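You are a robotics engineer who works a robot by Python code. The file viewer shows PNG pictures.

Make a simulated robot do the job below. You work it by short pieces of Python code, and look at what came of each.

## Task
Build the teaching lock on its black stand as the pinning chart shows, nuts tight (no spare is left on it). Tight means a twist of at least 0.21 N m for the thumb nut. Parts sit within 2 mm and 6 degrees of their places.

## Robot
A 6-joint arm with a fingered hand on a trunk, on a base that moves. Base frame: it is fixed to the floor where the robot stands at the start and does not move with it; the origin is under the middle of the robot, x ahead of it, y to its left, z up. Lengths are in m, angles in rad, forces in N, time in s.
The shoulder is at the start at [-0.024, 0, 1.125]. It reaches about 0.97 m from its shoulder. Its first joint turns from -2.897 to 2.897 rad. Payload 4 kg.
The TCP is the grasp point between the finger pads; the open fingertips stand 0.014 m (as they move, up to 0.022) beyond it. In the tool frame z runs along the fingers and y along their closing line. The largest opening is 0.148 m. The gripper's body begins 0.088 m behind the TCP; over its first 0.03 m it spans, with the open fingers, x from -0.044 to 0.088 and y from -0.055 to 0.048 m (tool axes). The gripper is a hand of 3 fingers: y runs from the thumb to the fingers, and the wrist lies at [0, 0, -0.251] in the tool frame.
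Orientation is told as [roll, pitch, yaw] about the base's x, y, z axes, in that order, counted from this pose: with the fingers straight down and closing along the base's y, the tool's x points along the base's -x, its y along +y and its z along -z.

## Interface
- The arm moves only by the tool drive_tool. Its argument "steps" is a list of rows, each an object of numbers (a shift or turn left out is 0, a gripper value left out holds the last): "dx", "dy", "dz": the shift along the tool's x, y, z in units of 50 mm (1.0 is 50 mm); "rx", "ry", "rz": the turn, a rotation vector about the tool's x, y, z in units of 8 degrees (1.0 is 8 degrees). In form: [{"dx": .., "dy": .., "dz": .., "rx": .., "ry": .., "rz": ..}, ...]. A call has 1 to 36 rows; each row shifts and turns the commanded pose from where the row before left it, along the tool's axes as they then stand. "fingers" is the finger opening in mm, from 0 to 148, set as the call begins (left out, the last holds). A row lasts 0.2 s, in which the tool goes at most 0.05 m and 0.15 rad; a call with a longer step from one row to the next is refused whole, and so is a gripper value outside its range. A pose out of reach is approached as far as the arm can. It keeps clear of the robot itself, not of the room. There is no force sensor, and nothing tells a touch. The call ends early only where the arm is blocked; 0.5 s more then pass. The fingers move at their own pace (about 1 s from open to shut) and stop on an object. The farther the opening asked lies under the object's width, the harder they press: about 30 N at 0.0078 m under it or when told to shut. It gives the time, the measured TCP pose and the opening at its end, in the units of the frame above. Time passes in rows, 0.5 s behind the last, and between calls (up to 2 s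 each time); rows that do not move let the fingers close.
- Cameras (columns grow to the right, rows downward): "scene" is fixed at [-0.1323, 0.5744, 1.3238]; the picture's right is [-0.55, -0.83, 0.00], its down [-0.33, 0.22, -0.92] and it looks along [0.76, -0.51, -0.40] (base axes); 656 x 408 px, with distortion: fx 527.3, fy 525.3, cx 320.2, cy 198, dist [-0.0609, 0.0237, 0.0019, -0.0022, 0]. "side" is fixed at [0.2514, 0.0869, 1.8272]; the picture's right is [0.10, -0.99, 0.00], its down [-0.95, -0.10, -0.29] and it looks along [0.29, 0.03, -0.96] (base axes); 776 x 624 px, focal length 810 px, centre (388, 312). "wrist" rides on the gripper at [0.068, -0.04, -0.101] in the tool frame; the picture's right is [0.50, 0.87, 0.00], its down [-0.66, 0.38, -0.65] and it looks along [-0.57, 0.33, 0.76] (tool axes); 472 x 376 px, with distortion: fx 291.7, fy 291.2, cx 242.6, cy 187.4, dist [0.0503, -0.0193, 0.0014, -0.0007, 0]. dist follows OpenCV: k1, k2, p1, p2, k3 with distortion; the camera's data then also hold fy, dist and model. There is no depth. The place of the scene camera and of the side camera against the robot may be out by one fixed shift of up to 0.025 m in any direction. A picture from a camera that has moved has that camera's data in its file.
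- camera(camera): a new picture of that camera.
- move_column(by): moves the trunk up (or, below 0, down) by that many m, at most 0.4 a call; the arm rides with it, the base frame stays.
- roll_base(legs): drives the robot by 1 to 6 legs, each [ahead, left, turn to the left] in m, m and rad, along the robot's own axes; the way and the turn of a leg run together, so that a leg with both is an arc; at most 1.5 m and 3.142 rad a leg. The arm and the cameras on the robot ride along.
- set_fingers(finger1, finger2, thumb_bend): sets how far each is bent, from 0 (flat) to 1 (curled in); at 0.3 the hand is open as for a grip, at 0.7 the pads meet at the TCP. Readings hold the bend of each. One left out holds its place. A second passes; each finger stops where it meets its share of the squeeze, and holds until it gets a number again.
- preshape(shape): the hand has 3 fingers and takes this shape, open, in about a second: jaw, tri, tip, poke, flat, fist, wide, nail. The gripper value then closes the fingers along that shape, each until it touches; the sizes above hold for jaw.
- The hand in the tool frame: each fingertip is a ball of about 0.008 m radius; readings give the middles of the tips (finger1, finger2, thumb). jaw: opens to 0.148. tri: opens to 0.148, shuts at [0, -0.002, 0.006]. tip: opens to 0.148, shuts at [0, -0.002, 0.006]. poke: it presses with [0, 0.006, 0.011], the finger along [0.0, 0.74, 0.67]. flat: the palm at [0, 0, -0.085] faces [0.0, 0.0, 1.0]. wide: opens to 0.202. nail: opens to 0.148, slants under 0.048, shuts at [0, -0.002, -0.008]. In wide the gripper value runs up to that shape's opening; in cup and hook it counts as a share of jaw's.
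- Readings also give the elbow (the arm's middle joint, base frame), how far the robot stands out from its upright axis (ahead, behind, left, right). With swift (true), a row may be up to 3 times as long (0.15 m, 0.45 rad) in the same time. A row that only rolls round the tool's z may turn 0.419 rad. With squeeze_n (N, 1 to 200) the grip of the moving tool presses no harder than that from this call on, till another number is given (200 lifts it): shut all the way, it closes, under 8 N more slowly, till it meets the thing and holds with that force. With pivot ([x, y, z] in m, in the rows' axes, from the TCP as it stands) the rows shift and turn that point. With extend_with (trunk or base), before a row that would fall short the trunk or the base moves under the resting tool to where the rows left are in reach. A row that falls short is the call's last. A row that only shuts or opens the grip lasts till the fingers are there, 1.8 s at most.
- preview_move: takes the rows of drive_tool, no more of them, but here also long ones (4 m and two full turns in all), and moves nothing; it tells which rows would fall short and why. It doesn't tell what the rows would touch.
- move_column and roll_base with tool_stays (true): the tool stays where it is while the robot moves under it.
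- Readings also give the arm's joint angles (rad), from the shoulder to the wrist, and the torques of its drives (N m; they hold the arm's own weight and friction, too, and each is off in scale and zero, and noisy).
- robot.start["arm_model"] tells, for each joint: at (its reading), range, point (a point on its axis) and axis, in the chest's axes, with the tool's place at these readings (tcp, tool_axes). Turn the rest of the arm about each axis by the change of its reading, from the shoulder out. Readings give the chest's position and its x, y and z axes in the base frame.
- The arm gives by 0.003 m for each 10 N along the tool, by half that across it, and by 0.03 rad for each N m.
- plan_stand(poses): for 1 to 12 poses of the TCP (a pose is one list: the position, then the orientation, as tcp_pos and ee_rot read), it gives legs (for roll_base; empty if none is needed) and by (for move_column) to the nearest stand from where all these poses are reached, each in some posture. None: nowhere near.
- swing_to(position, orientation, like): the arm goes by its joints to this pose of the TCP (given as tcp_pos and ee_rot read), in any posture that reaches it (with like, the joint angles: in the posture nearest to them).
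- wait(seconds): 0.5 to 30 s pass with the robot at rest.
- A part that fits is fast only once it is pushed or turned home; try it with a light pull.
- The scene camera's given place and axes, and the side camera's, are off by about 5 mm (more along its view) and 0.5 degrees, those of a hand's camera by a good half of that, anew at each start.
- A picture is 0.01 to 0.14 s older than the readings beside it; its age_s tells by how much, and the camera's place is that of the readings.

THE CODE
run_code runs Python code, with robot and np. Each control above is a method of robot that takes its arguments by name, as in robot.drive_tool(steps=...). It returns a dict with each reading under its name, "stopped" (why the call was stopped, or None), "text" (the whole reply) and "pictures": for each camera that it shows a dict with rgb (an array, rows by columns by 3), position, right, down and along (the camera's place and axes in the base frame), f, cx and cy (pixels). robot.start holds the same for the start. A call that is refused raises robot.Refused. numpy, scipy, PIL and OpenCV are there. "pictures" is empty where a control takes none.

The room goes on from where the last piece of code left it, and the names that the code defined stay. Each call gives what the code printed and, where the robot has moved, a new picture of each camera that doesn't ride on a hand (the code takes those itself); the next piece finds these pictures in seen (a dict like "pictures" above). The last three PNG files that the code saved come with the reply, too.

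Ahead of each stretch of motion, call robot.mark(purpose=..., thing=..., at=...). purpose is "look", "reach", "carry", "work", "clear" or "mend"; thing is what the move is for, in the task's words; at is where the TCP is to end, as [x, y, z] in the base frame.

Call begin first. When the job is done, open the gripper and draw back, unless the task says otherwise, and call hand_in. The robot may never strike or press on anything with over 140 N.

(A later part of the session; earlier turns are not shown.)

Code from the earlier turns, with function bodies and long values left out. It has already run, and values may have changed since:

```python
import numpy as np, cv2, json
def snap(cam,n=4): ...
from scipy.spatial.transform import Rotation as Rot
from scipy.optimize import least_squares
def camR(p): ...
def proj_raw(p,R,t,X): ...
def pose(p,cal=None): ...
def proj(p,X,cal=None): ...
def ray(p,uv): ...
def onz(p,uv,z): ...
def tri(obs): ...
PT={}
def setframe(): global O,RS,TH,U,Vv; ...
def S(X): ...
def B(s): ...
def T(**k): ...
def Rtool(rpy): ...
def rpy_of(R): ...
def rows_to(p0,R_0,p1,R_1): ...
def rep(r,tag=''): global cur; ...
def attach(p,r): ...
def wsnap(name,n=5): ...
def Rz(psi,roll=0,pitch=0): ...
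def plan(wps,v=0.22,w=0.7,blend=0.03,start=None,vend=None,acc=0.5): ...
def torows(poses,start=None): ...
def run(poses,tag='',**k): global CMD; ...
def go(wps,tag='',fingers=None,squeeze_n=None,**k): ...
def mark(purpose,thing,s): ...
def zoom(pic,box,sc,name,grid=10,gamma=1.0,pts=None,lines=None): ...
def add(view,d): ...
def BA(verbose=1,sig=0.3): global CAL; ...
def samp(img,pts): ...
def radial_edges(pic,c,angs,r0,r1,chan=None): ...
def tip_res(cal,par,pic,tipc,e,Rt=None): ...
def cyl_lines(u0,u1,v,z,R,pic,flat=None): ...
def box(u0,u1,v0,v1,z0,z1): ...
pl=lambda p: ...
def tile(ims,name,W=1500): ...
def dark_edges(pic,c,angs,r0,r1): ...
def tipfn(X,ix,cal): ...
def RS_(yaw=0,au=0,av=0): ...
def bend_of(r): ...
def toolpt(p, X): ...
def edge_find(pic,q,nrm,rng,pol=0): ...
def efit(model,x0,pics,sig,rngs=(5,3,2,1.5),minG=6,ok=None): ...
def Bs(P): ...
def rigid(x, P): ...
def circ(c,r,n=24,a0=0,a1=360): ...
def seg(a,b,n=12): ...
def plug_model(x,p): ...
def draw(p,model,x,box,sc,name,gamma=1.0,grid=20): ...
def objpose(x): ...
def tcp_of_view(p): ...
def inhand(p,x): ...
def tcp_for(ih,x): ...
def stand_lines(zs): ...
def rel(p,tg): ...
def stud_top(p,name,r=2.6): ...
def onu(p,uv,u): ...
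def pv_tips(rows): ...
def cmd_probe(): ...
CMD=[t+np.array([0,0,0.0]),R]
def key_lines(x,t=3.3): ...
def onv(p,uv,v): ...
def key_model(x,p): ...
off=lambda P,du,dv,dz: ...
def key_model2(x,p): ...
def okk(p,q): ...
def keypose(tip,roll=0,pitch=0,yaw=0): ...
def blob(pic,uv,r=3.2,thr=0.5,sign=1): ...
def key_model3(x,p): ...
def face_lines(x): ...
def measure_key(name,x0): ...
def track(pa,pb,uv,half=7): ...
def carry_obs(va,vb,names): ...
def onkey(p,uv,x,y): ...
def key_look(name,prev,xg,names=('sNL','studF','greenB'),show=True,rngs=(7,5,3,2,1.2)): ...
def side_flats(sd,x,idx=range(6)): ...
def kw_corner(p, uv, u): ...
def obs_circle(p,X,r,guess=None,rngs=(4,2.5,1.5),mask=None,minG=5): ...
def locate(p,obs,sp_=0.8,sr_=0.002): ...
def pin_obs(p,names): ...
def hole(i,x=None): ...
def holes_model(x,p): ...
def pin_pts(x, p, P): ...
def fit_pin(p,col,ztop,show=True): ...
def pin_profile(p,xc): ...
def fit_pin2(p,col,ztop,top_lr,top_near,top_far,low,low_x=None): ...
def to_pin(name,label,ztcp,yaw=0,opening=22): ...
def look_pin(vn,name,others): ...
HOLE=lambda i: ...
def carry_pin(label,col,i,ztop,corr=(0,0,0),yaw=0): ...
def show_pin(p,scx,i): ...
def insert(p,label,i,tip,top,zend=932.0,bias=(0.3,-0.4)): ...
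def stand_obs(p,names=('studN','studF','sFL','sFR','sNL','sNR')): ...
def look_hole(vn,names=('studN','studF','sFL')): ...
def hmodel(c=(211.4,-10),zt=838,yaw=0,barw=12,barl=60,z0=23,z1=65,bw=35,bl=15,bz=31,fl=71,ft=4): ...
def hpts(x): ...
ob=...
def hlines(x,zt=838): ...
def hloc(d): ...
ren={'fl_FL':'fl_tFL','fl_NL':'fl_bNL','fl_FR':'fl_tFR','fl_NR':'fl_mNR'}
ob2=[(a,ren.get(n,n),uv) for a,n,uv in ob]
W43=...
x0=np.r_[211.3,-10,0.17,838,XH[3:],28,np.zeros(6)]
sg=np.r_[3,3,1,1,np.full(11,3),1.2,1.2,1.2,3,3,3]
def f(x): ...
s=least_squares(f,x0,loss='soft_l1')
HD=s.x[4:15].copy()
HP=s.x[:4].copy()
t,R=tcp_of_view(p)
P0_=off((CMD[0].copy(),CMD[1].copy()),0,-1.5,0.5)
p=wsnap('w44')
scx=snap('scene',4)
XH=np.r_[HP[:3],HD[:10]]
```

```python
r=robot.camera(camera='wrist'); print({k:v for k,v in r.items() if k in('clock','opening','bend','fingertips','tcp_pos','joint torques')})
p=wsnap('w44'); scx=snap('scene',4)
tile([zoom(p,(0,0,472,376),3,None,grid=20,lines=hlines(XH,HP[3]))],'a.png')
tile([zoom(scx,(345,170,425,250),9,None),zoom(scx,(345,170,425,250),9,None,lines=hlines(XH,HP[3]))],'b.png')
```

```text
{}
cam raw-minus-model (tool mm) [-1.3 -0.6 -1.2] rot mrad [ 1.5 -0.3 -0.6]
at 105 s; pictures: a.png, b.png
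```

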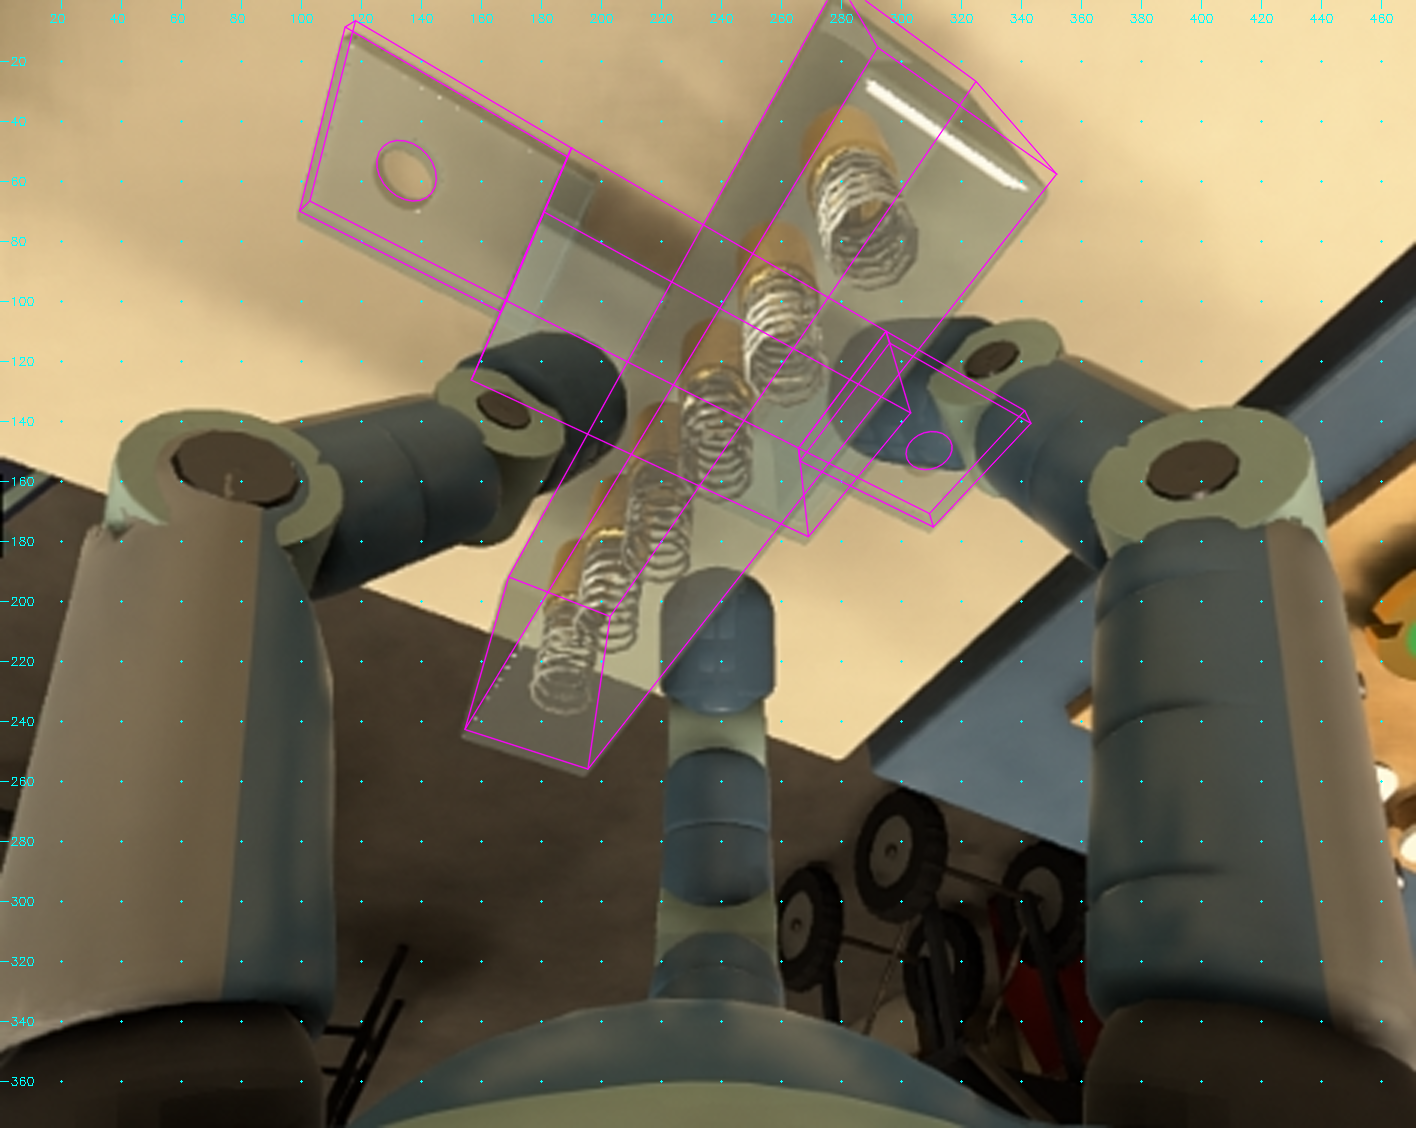

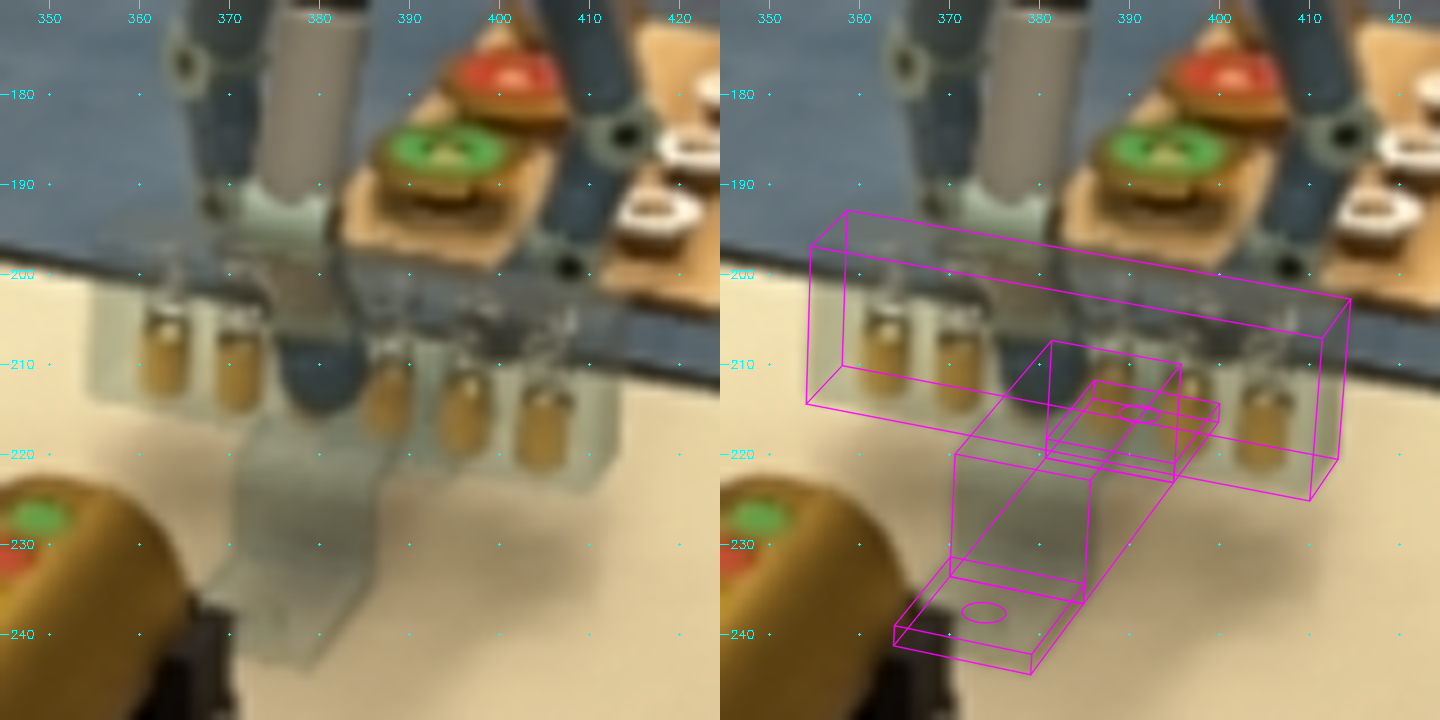

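```python
P0_=(CMD[0].copy(),CMD[1].copy())
st=[off(P0_,0,0,2),off(P0_,0,0,7)]
g=(-1.2,4.0,980.0)
ps=st+plan([(B((212,-11,965)),RS_(-86)),(B((130,-3,1003)),RS_(-52)),(B((0,4,1005)),RS_(0)),(B(g),RS_(0))],start=st[-1],v=0.15,w=0.55,acc=0.25,blend=[0.035,0.04,0.02],vend=(0.008,0.04))
print(len(ps)); mark('carry','clear housing',(g[0],g[1],946.5))
r=run(ps,'housing over studs')
p=wsnap('w45'); scx=snap('scene',6); sd=snap('side',4)
tile([zoom(p,(0,0,472,376),3,None,grid=20,pts=proj(p,np.array([PT[n] for n in('studN','studF','sFL','sNL','sNR','sFR')])))],'a.png')
tile([zoom(scx,(280,160,400,290),10,None)],'b.png')
```

```text
22
housing over studs t 110.2 stop None tcp [0.5146 0.1093 0.9792] S [ -0.3   4.3 979.2] rpy [  0.     0.11 -58.67] open 0.0284 jaw bend [0.67, 0.66, 0.62]
   tips [[12.6, 11.2, 4.0], [-13.7, 10.6, 3.3], [0.0, -23.8, 5.6]] q [-0.215, 0.255, 0.0, 2.014, -0.037, 0.744, -0.305] tau [-0.76, -15.78, -0.13, -6.32, -0.04, 0.01, -0.01]
   rows 22 meas-cmd S mm [ 0.9  0.3 -0.8] mrad [ 0.   2.  -2.9]
cam raw-minus-model (tool mm) [ 1.2  0.1 -0.9] rot mrad [ 1.1 -0.5  1. ]
at 110 s; pictures: scene, side, a.png, b.png
```

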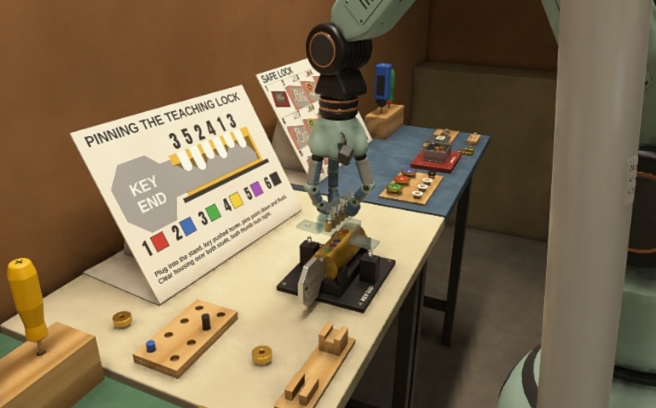

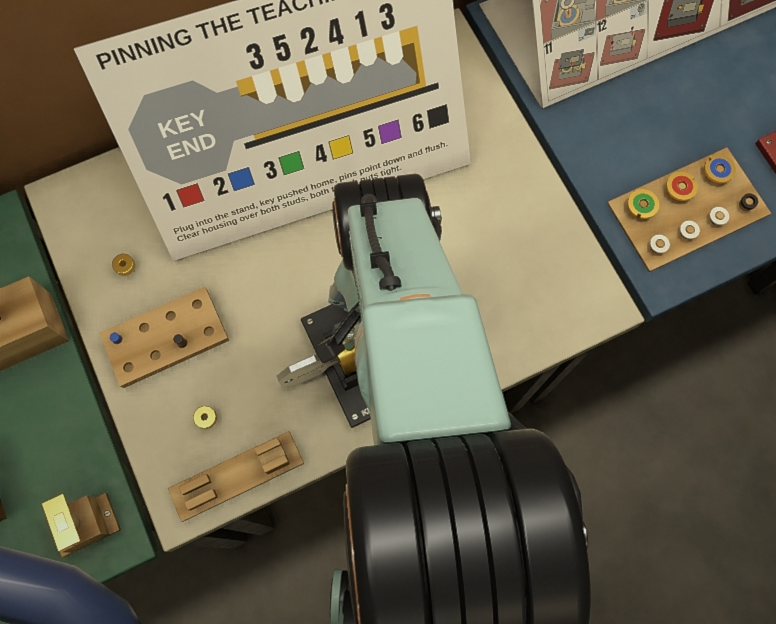

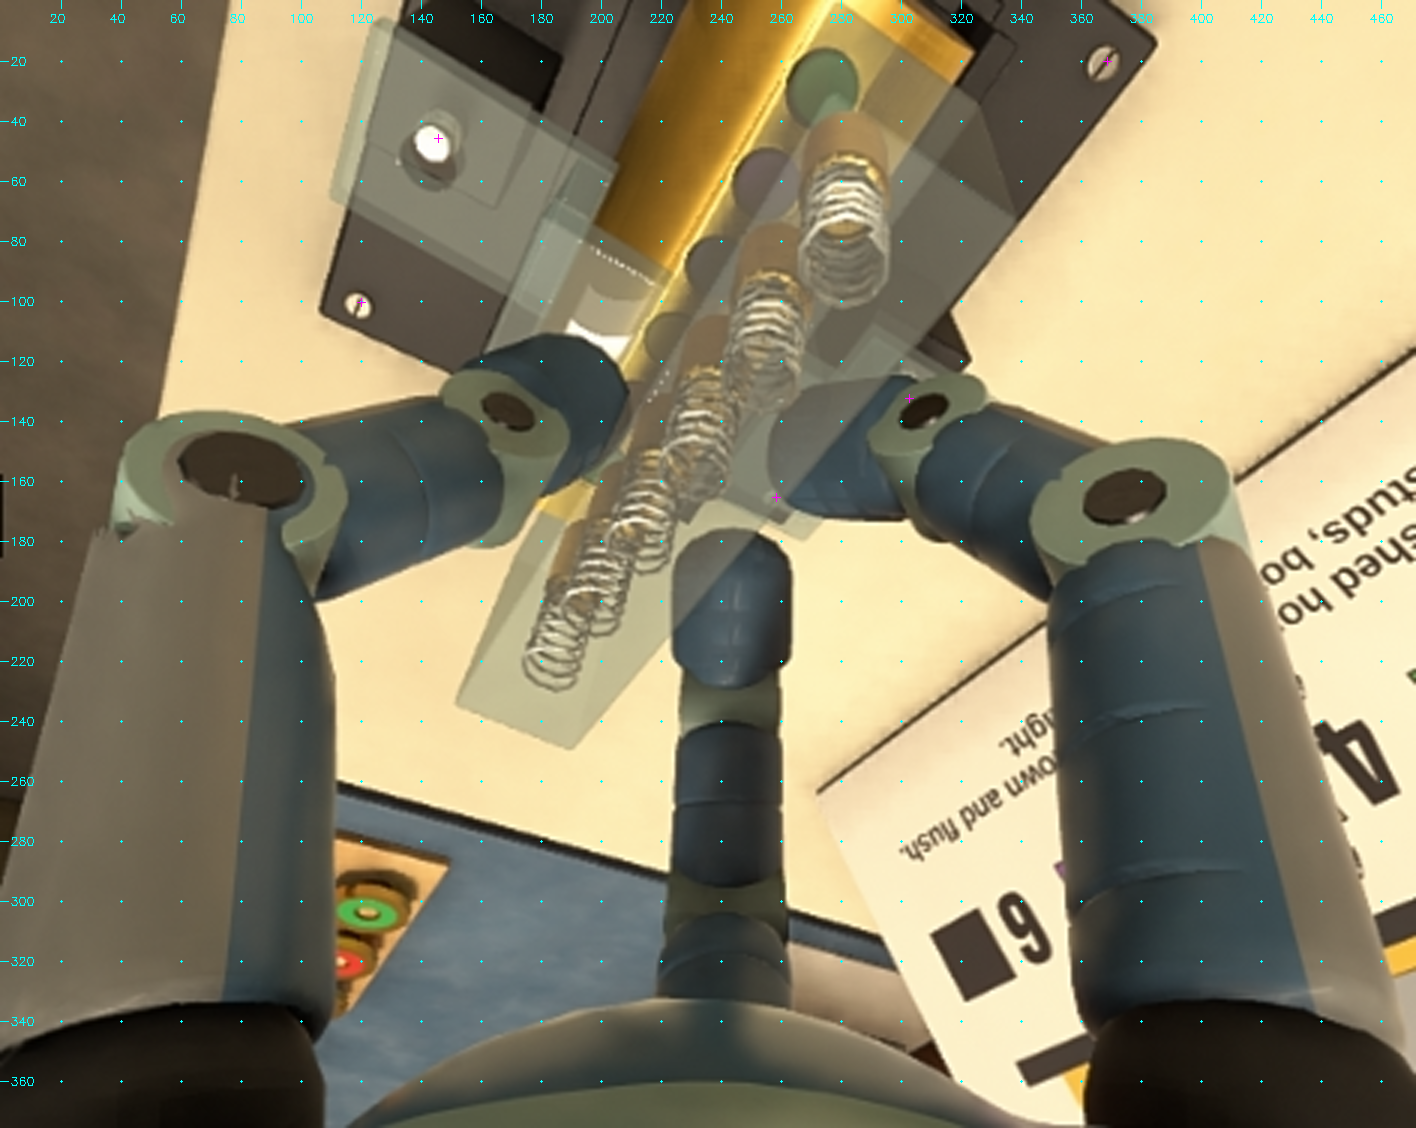

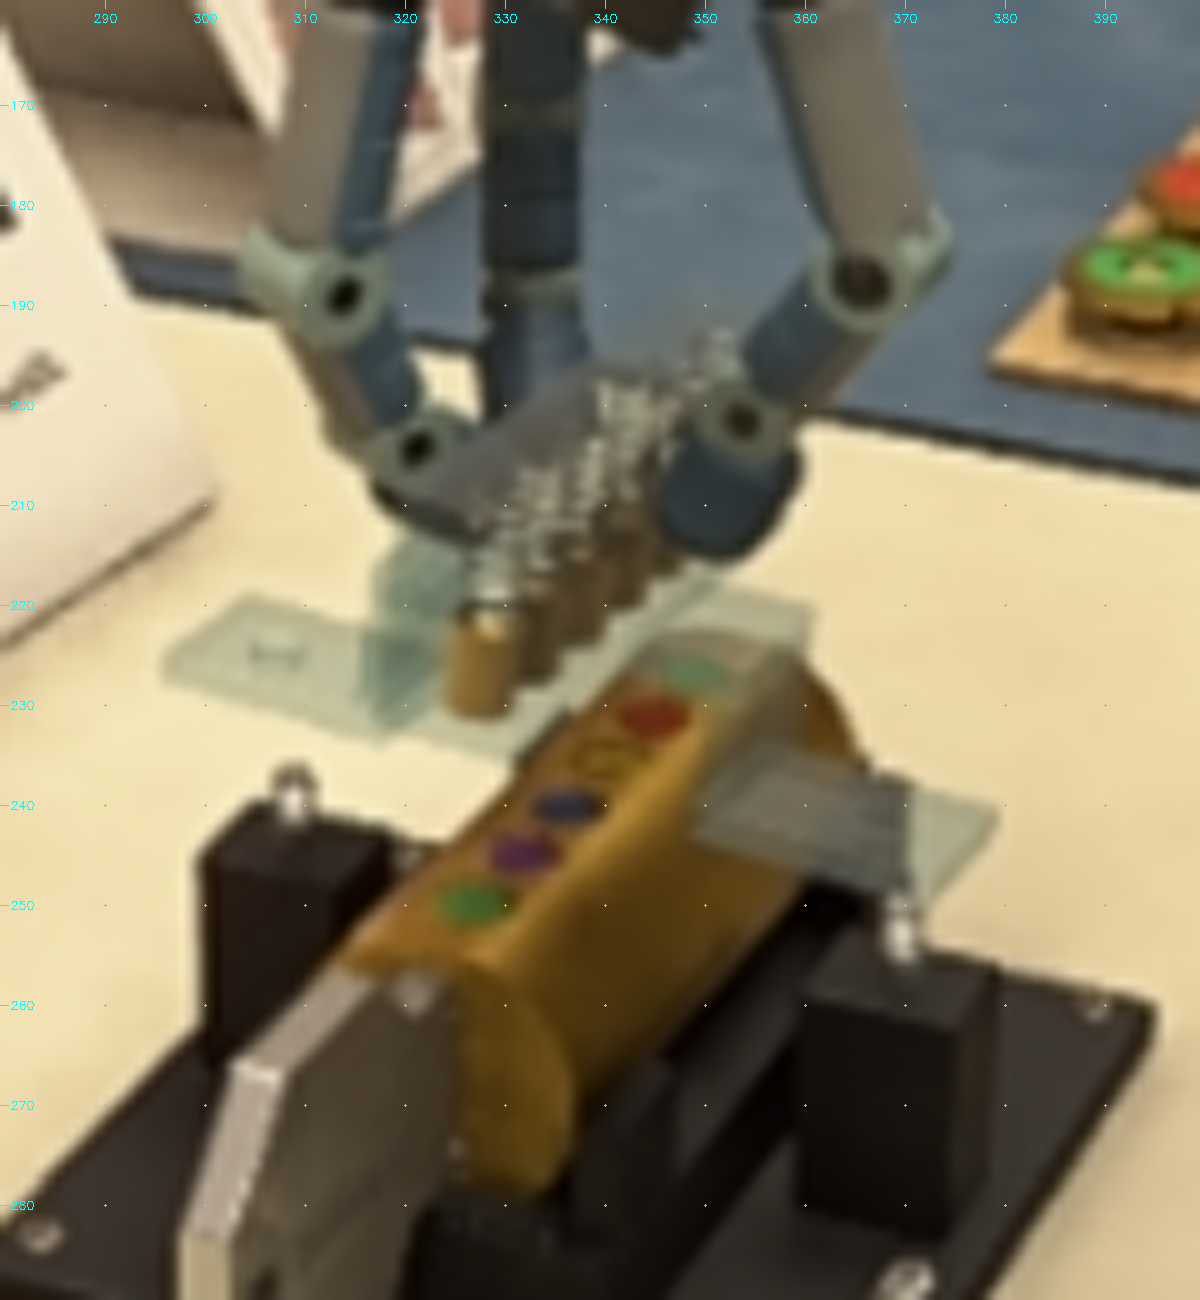

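```python
o=stand_obs(p,('studN','sFL','sNR'))
locate(p,{'studN':np.array([143.8,47.7]),'sFL':np.array([367,20.5]),'sNR':np.array([118.6,101.2])})
tile([zoom(p,(100,0,230,130),5.7,None,gamma=0.8),zoom(p,(240,0,370,190),5.7,None,gamma=0.7),zoom(p,(140,160,240,260),5,None,gamma=1.0)],'a.png')
tile([zoom(scx,(290,205,345,250),13,None,grid=5),zoom(scx,(335,205,390,260),13,None,grid=5)],'b.png')
```

```text
studN [143.7  47.7] [-2.1  1.9] 3.02 0.09 40
   sFL [367.1  20.9] [-1.7  0.9] 3.42 0.12 40
   sNR [118.9 101.4] [-1.2  1.1] 3.24 0.17 40
locate res 0.38 true tcp [ -1.42   4.79 978.78] true-cmd [-0.22  0.79 -1.22] rot [ 1.9  1.6 -4.5]
at 110 s; pictures: a.png, b.png
```

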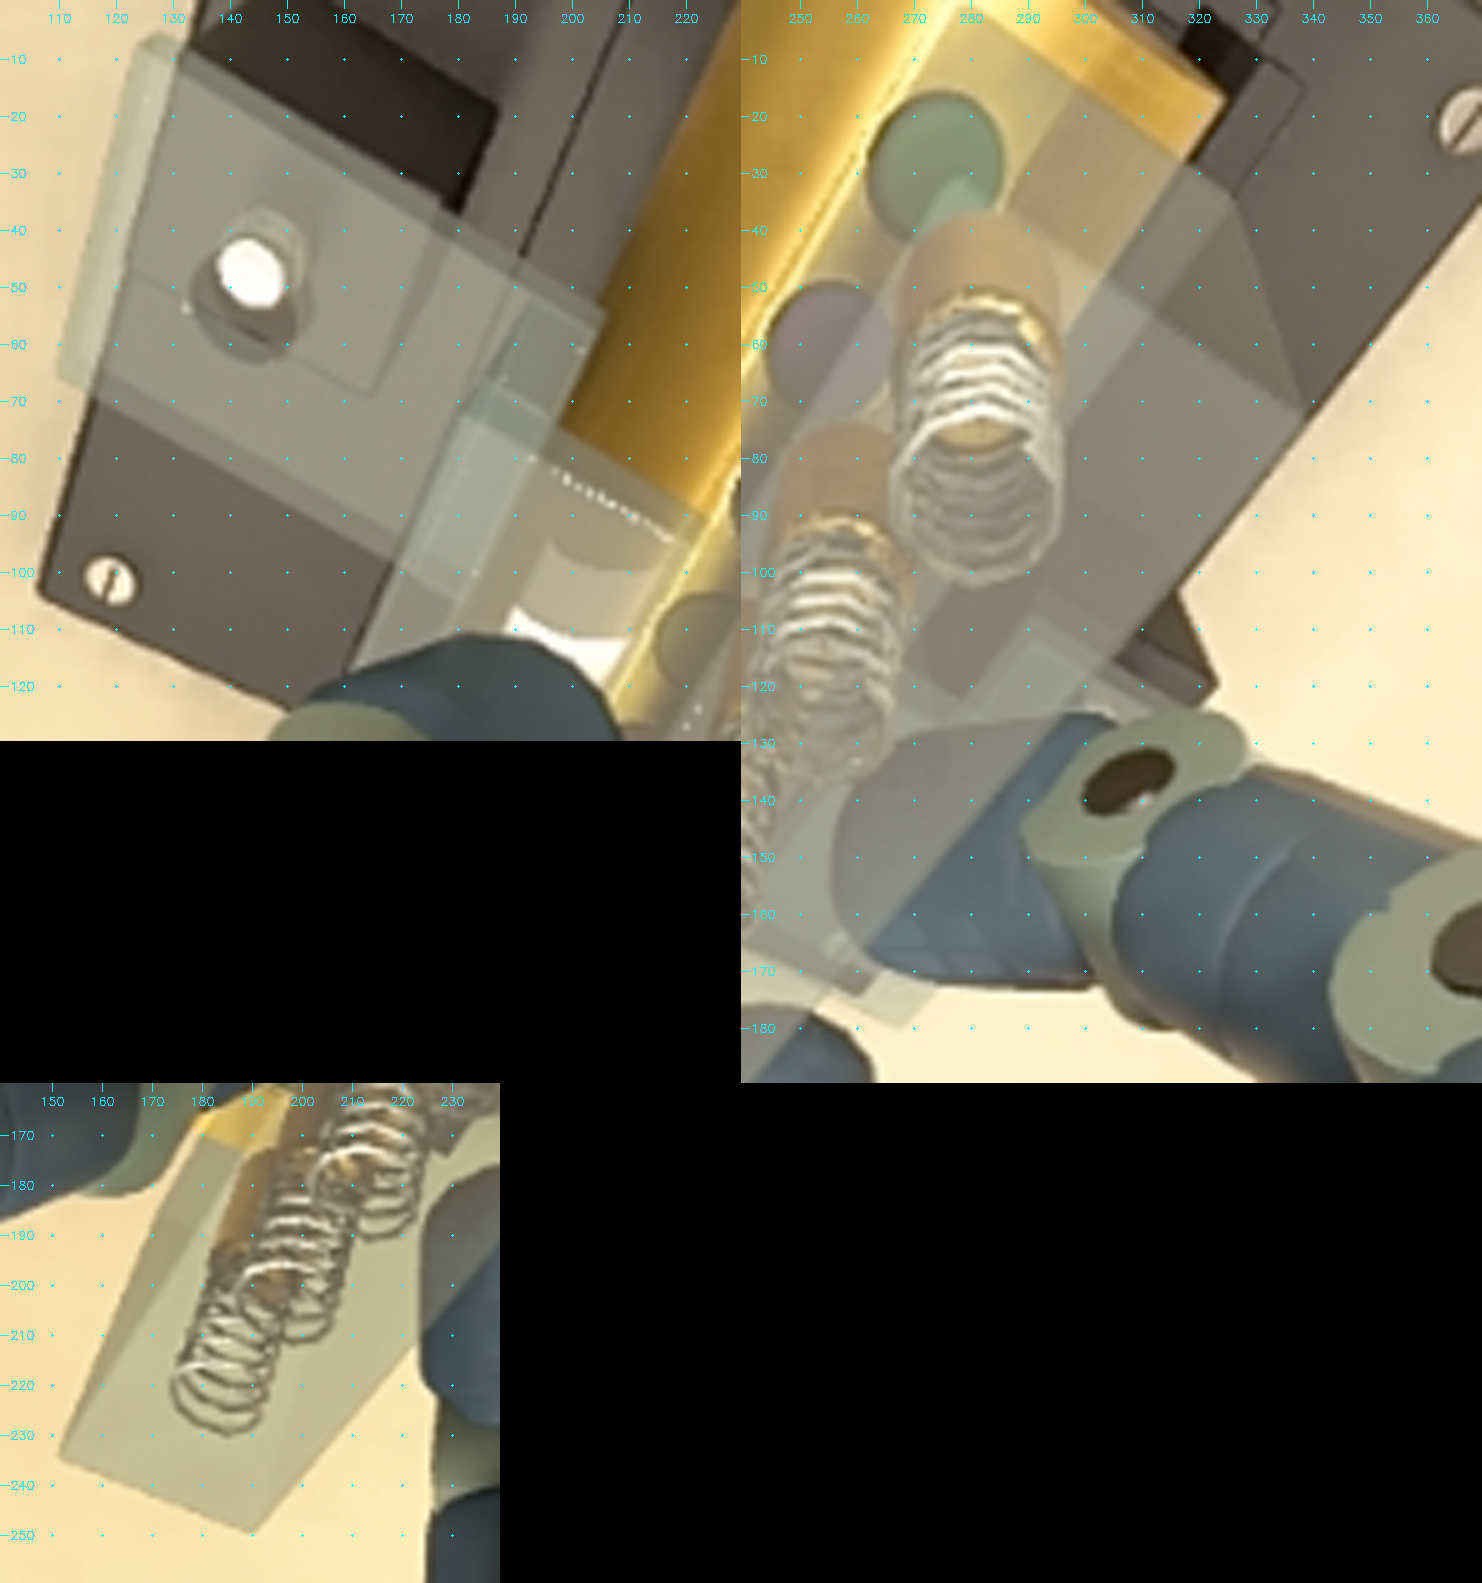

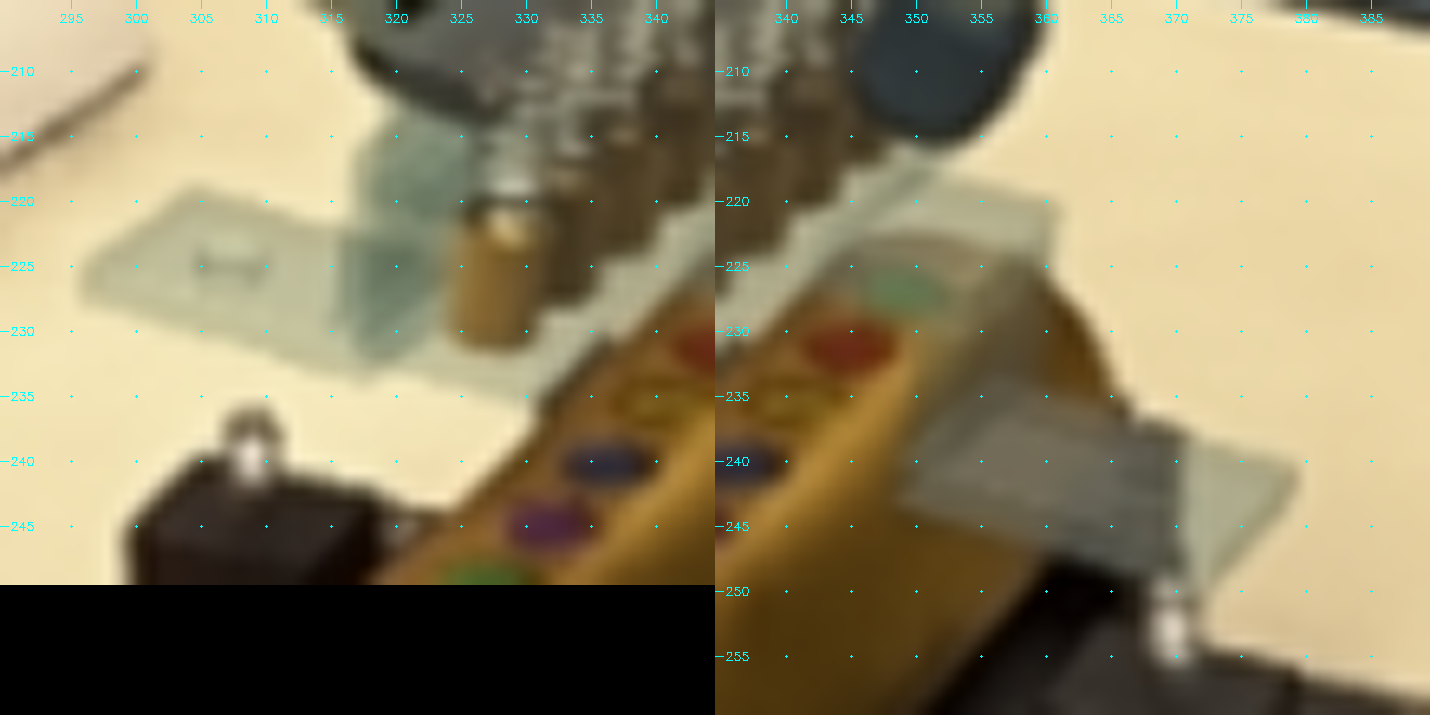

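```python
HL=hloc(HD)
def hR(x): return Rot.from_euler('xyz',x[3:6],degrees=True).as_matrix()@Rot.from_euler('z',90,degrees=True).as_matrix()
def hW(x,n): return hR(x)@HL[n]+x[:3]
def hfit(obs,x0):
    def f(x): return np.concatenate([(proj(p_,B(hW(x,n)))[0]-uv)/sg_ for p_,d,sg_ in obs for n,uv in d.items()])
    s=least_squares(f,x0,loss='soft_l1'); x=s.x
    print('housing',np.round(x,2),'sd',np.round(np.sqrt(np.diag(np.linalg.inv(s.jac.T@s.jac))),2))
    print([(n,np.round(proj(p_,B(hW(x,n)))[0]-uv,1).tolist()) for p_,d,sg_ in obs for n,uv in d.items()])
    print('holes',np.round(hW(x,'hbL'),2),np.round(hW(x,'hbR'),2)); return x
def hlines2(x):
    return [(L_)@hR(x).T+x[:3] for L_ in hlines(np.r_[0,0,0,HD[:10]],0)]
Wd={'fl_bFL':(128.2,5),'fl_tFL':(123.3,7.8),'fl_tNL':(109.3,66),'htL':(142.6,53.6),'in_bFL':(205.8,54.7),'br_tFL':(180.3,71.3),'bar_bFR':(326,34),'bar_tFR':(338.7,72.5),'bar_tFL':(277.5,31),'br_tNR':(267.7,180.3),'bar_tNL':(151,234.5),'bar_tNR':(190,249.8),'bar_bNL':(170,186)}
Sd={'fl_tNR':(304.3,218.7),'fl_bFR':(295.4,227.6),'hR':(307.2,225),'fl_tNL':(379.6,240.5),'br_tNL':(361.2,220.2),'in_bFR':(317.7,233.8),'in_bFL':(348.3,243)}
xa=hfit([(p,Wd,0.5)],[0,0,922,0,0,0])
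xh=hfit([(p,Wd,0.5),(scx,Sd,0.4)],xa)
print(S(PT['studN']),S(PT['studF']),proj(scx,np.array([PT['studN'],PT['studF']])))
tile([zoom(p,(90,0,370,270),3,None,grid=20,lines=hlines2(xh)),zoom(scx,(290,185,390,260),6.5,None,lines=hlines2(xh))],'a.png')
```

```text
housing [ -2.9    2.96 919.69   4.35   4.82  -0.33] sd [0.19 0.1  0.29 0.15 0.18 0.11]
[('fl_bFL', [-0.6, 0.2]), ('fl_tFL', [0.2, -0.2]), ('fl_tNL', [0.1, -0.5]), ('htL', [0.1, 0.7]), ('in_bFL', [-0.4, -0.3]), ('br_tFL', [0.8, 0.4]), ('bar_bFR', [-0.2, 0.1]), ('bar_tFR', [0.1, 0.4]), ('bar_tFL', [-0.1, -1.2]), ('br_tNR', [-0.4, -0.1]), ('bar_tNL', [0.1, 0.1]), ('bar_tNR', [-0.2, 0.3]), ('bar_bNL', [1.6, -0.5])]
holes [ -3.58 -52.56 915.48] [ -2.22  58.48 923.89]
housing [ -2.9    2.93 919.8    4.37   4.8   -0.35] sd [0.18 0.09 0.24 0.13 0.17 0.11]
[('fl_bFL', [-0.7, 0.2]), ('fl_tFL', [0.1, -0.2]), ('fl_tNL', [-0.0, -0.5]), ('htL', [-0.0, 0.7]), ('in_bFL', [-0.5, -0.3]), ('br_tFL', [0.7, 0.4]), ('bar_bFR', [-0.1, 0.2]), ('bar_tFR', [0.2, 0.4]), ('bar_tFL', [-0.1, -1.3]), ('br_tNR', [-0.5, 0.1]), ('bar_tNL', [-0.1, 0.2]), ('bar_tNR', [-0.3, 0.4]), ('bar_bNL', [1.5, -0.4]), ('fl_tNR', [-0.3, 0.2]), ('fl_bFR', [-0.0, -0.1]), ('hR', [-0.3, 0.2]), ('fl_tNL', [-0.5, 0.0]), ('br_tNL', [-0.3, 0.5]), ('in_bFR', [-0.3, 0.2]), ('in_bFL', [0.0, 0.2])]
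holes [ -3.59 -52.58 915.57] [ -2.2   58.45 924.03]
[ -0.237  -55.5523 903.9604] [  0.0074  55.7314 903.6667] [[369.6755 250.0298]
 [308.8981 236.8443]]
at 110 s; pictures: a.png
```

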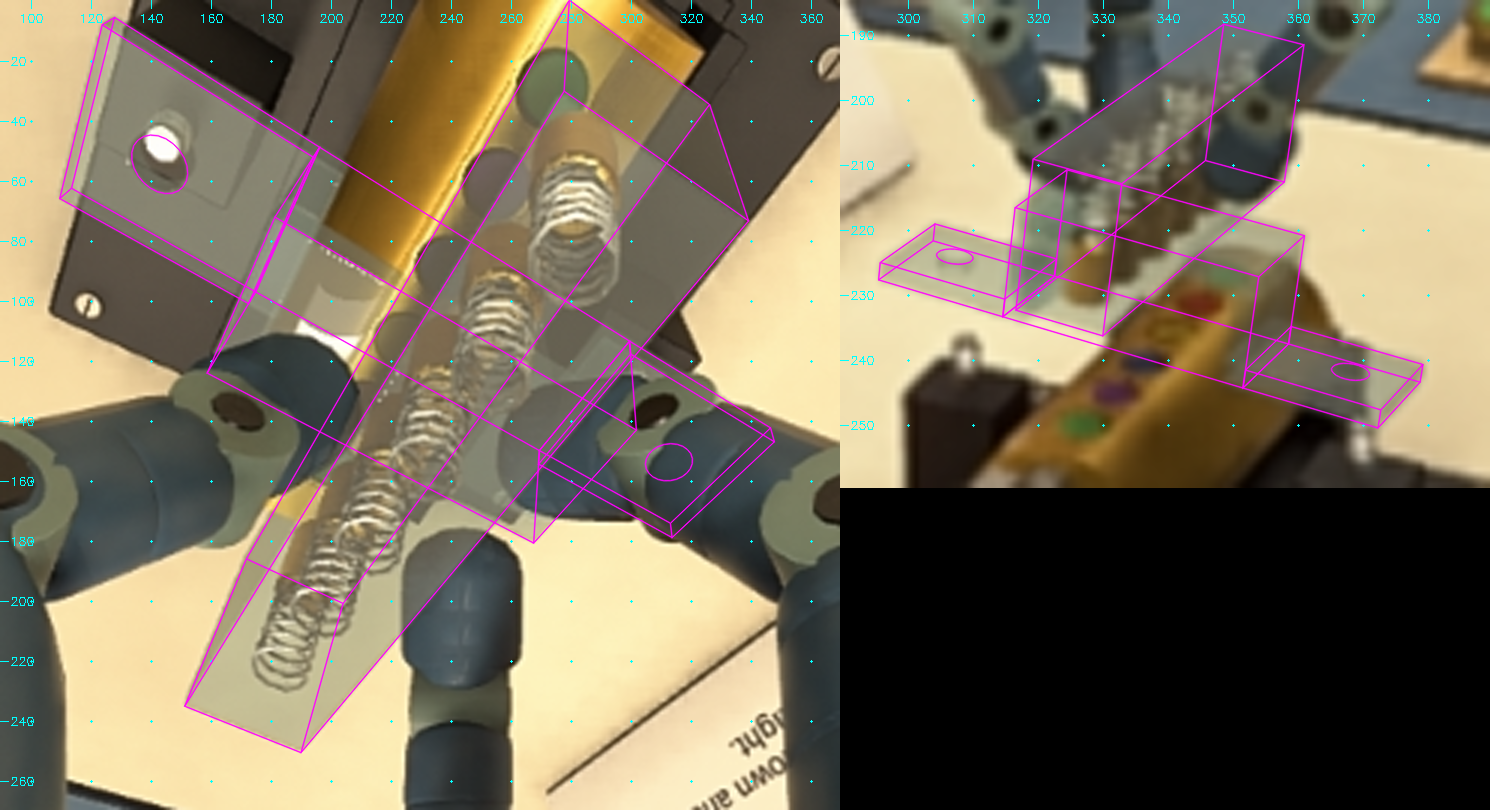

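```python
def hmove(x,target,yaw=-0.13):
    """commanded pose that takes the housing from x to level at target"""
    Rn=RS@Rot.from_euler('z',yaw,degrees=True).as_matrix()@Rot.from_euler('xyz',x[3:6],degrees=True).as_matrix().T@RS.T
    return (B(target)+Rn@(CMD[0]-B(x[:3])),Rn@CMD[1])
P1=hmove(xh,(-0.1,0.1,907.5)); print(S(P1[0]))
r=go([P1],'level housing',v=0.03,w=0.15,acc=0.1)
p=wsnap('w46'); scx=snap('scene',6)
o=stand_obs(p,('studN','sFL','sNR'))
x1=np.array([-0.1,0.1,907.5,0,0,-0.13])
tile([zoom(p,(90,0,390,270),3,None,grid=20,lines=hlines2(x1)),zoom(scx,(290,195,390,270),6,None,lines=hlines2(x1))],'a.png')
tile([zoom(p,(100,0,230,130),5.7,None,gamma=0.8),zoom(p,(240,0,370,190),5.7,None,gamma=0.7),zoom(p,(140,160,240,260),5,None,gamma=1.0)],'b.png')
tile([zoom(scx,(290,215,345,260),13,None,grid=5),zoom(scx,(335,210,390,265),13,None,grid=5)],'c.png')
```

```text
[ -3.445    5.7637 967.3713]
level housing t 111.7 stop None tcp [0.5155 0.1125 0.9665] S [ -2.6   6.7 966.5] rpy [ -4.35  -4.47 -58.1 ] open 0.0281 jaw bend [0.67, 0.67, 0.62]
   tips [[11.0, 12.3, 4.1], [-12.8, 11.1, 3.9], [-0.1, -22.7, 6.2]] q [-0.276, 0.307, 0.0, 1.977, -0.185, 0.791, -0.145] tau [-1.12, -15.55, 0.0, -6.03, -0.18, 0.18, -0.03]
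   rows 6 meas-cmd S mm [ 0.9  1.  -0.9] mrad [ 1.   5.1 -3. ]
cam raw-minus-model (tool mm) [ 0.  -1.  -1.2] rot mrad [ 2.2  0.6 -0.4]
   studN [148.2  48.2] [-0.4  1.3] 2.96 0.08 40
   sFL [393.9  24.1] [-2.1 -0.3] 2.53 0.41 40
   sNR [130.2  97.5] [0.2 0.6] 3.3 0.16 40
at 112 s; pictures: scene, side, a.png, b.png, c.png
```

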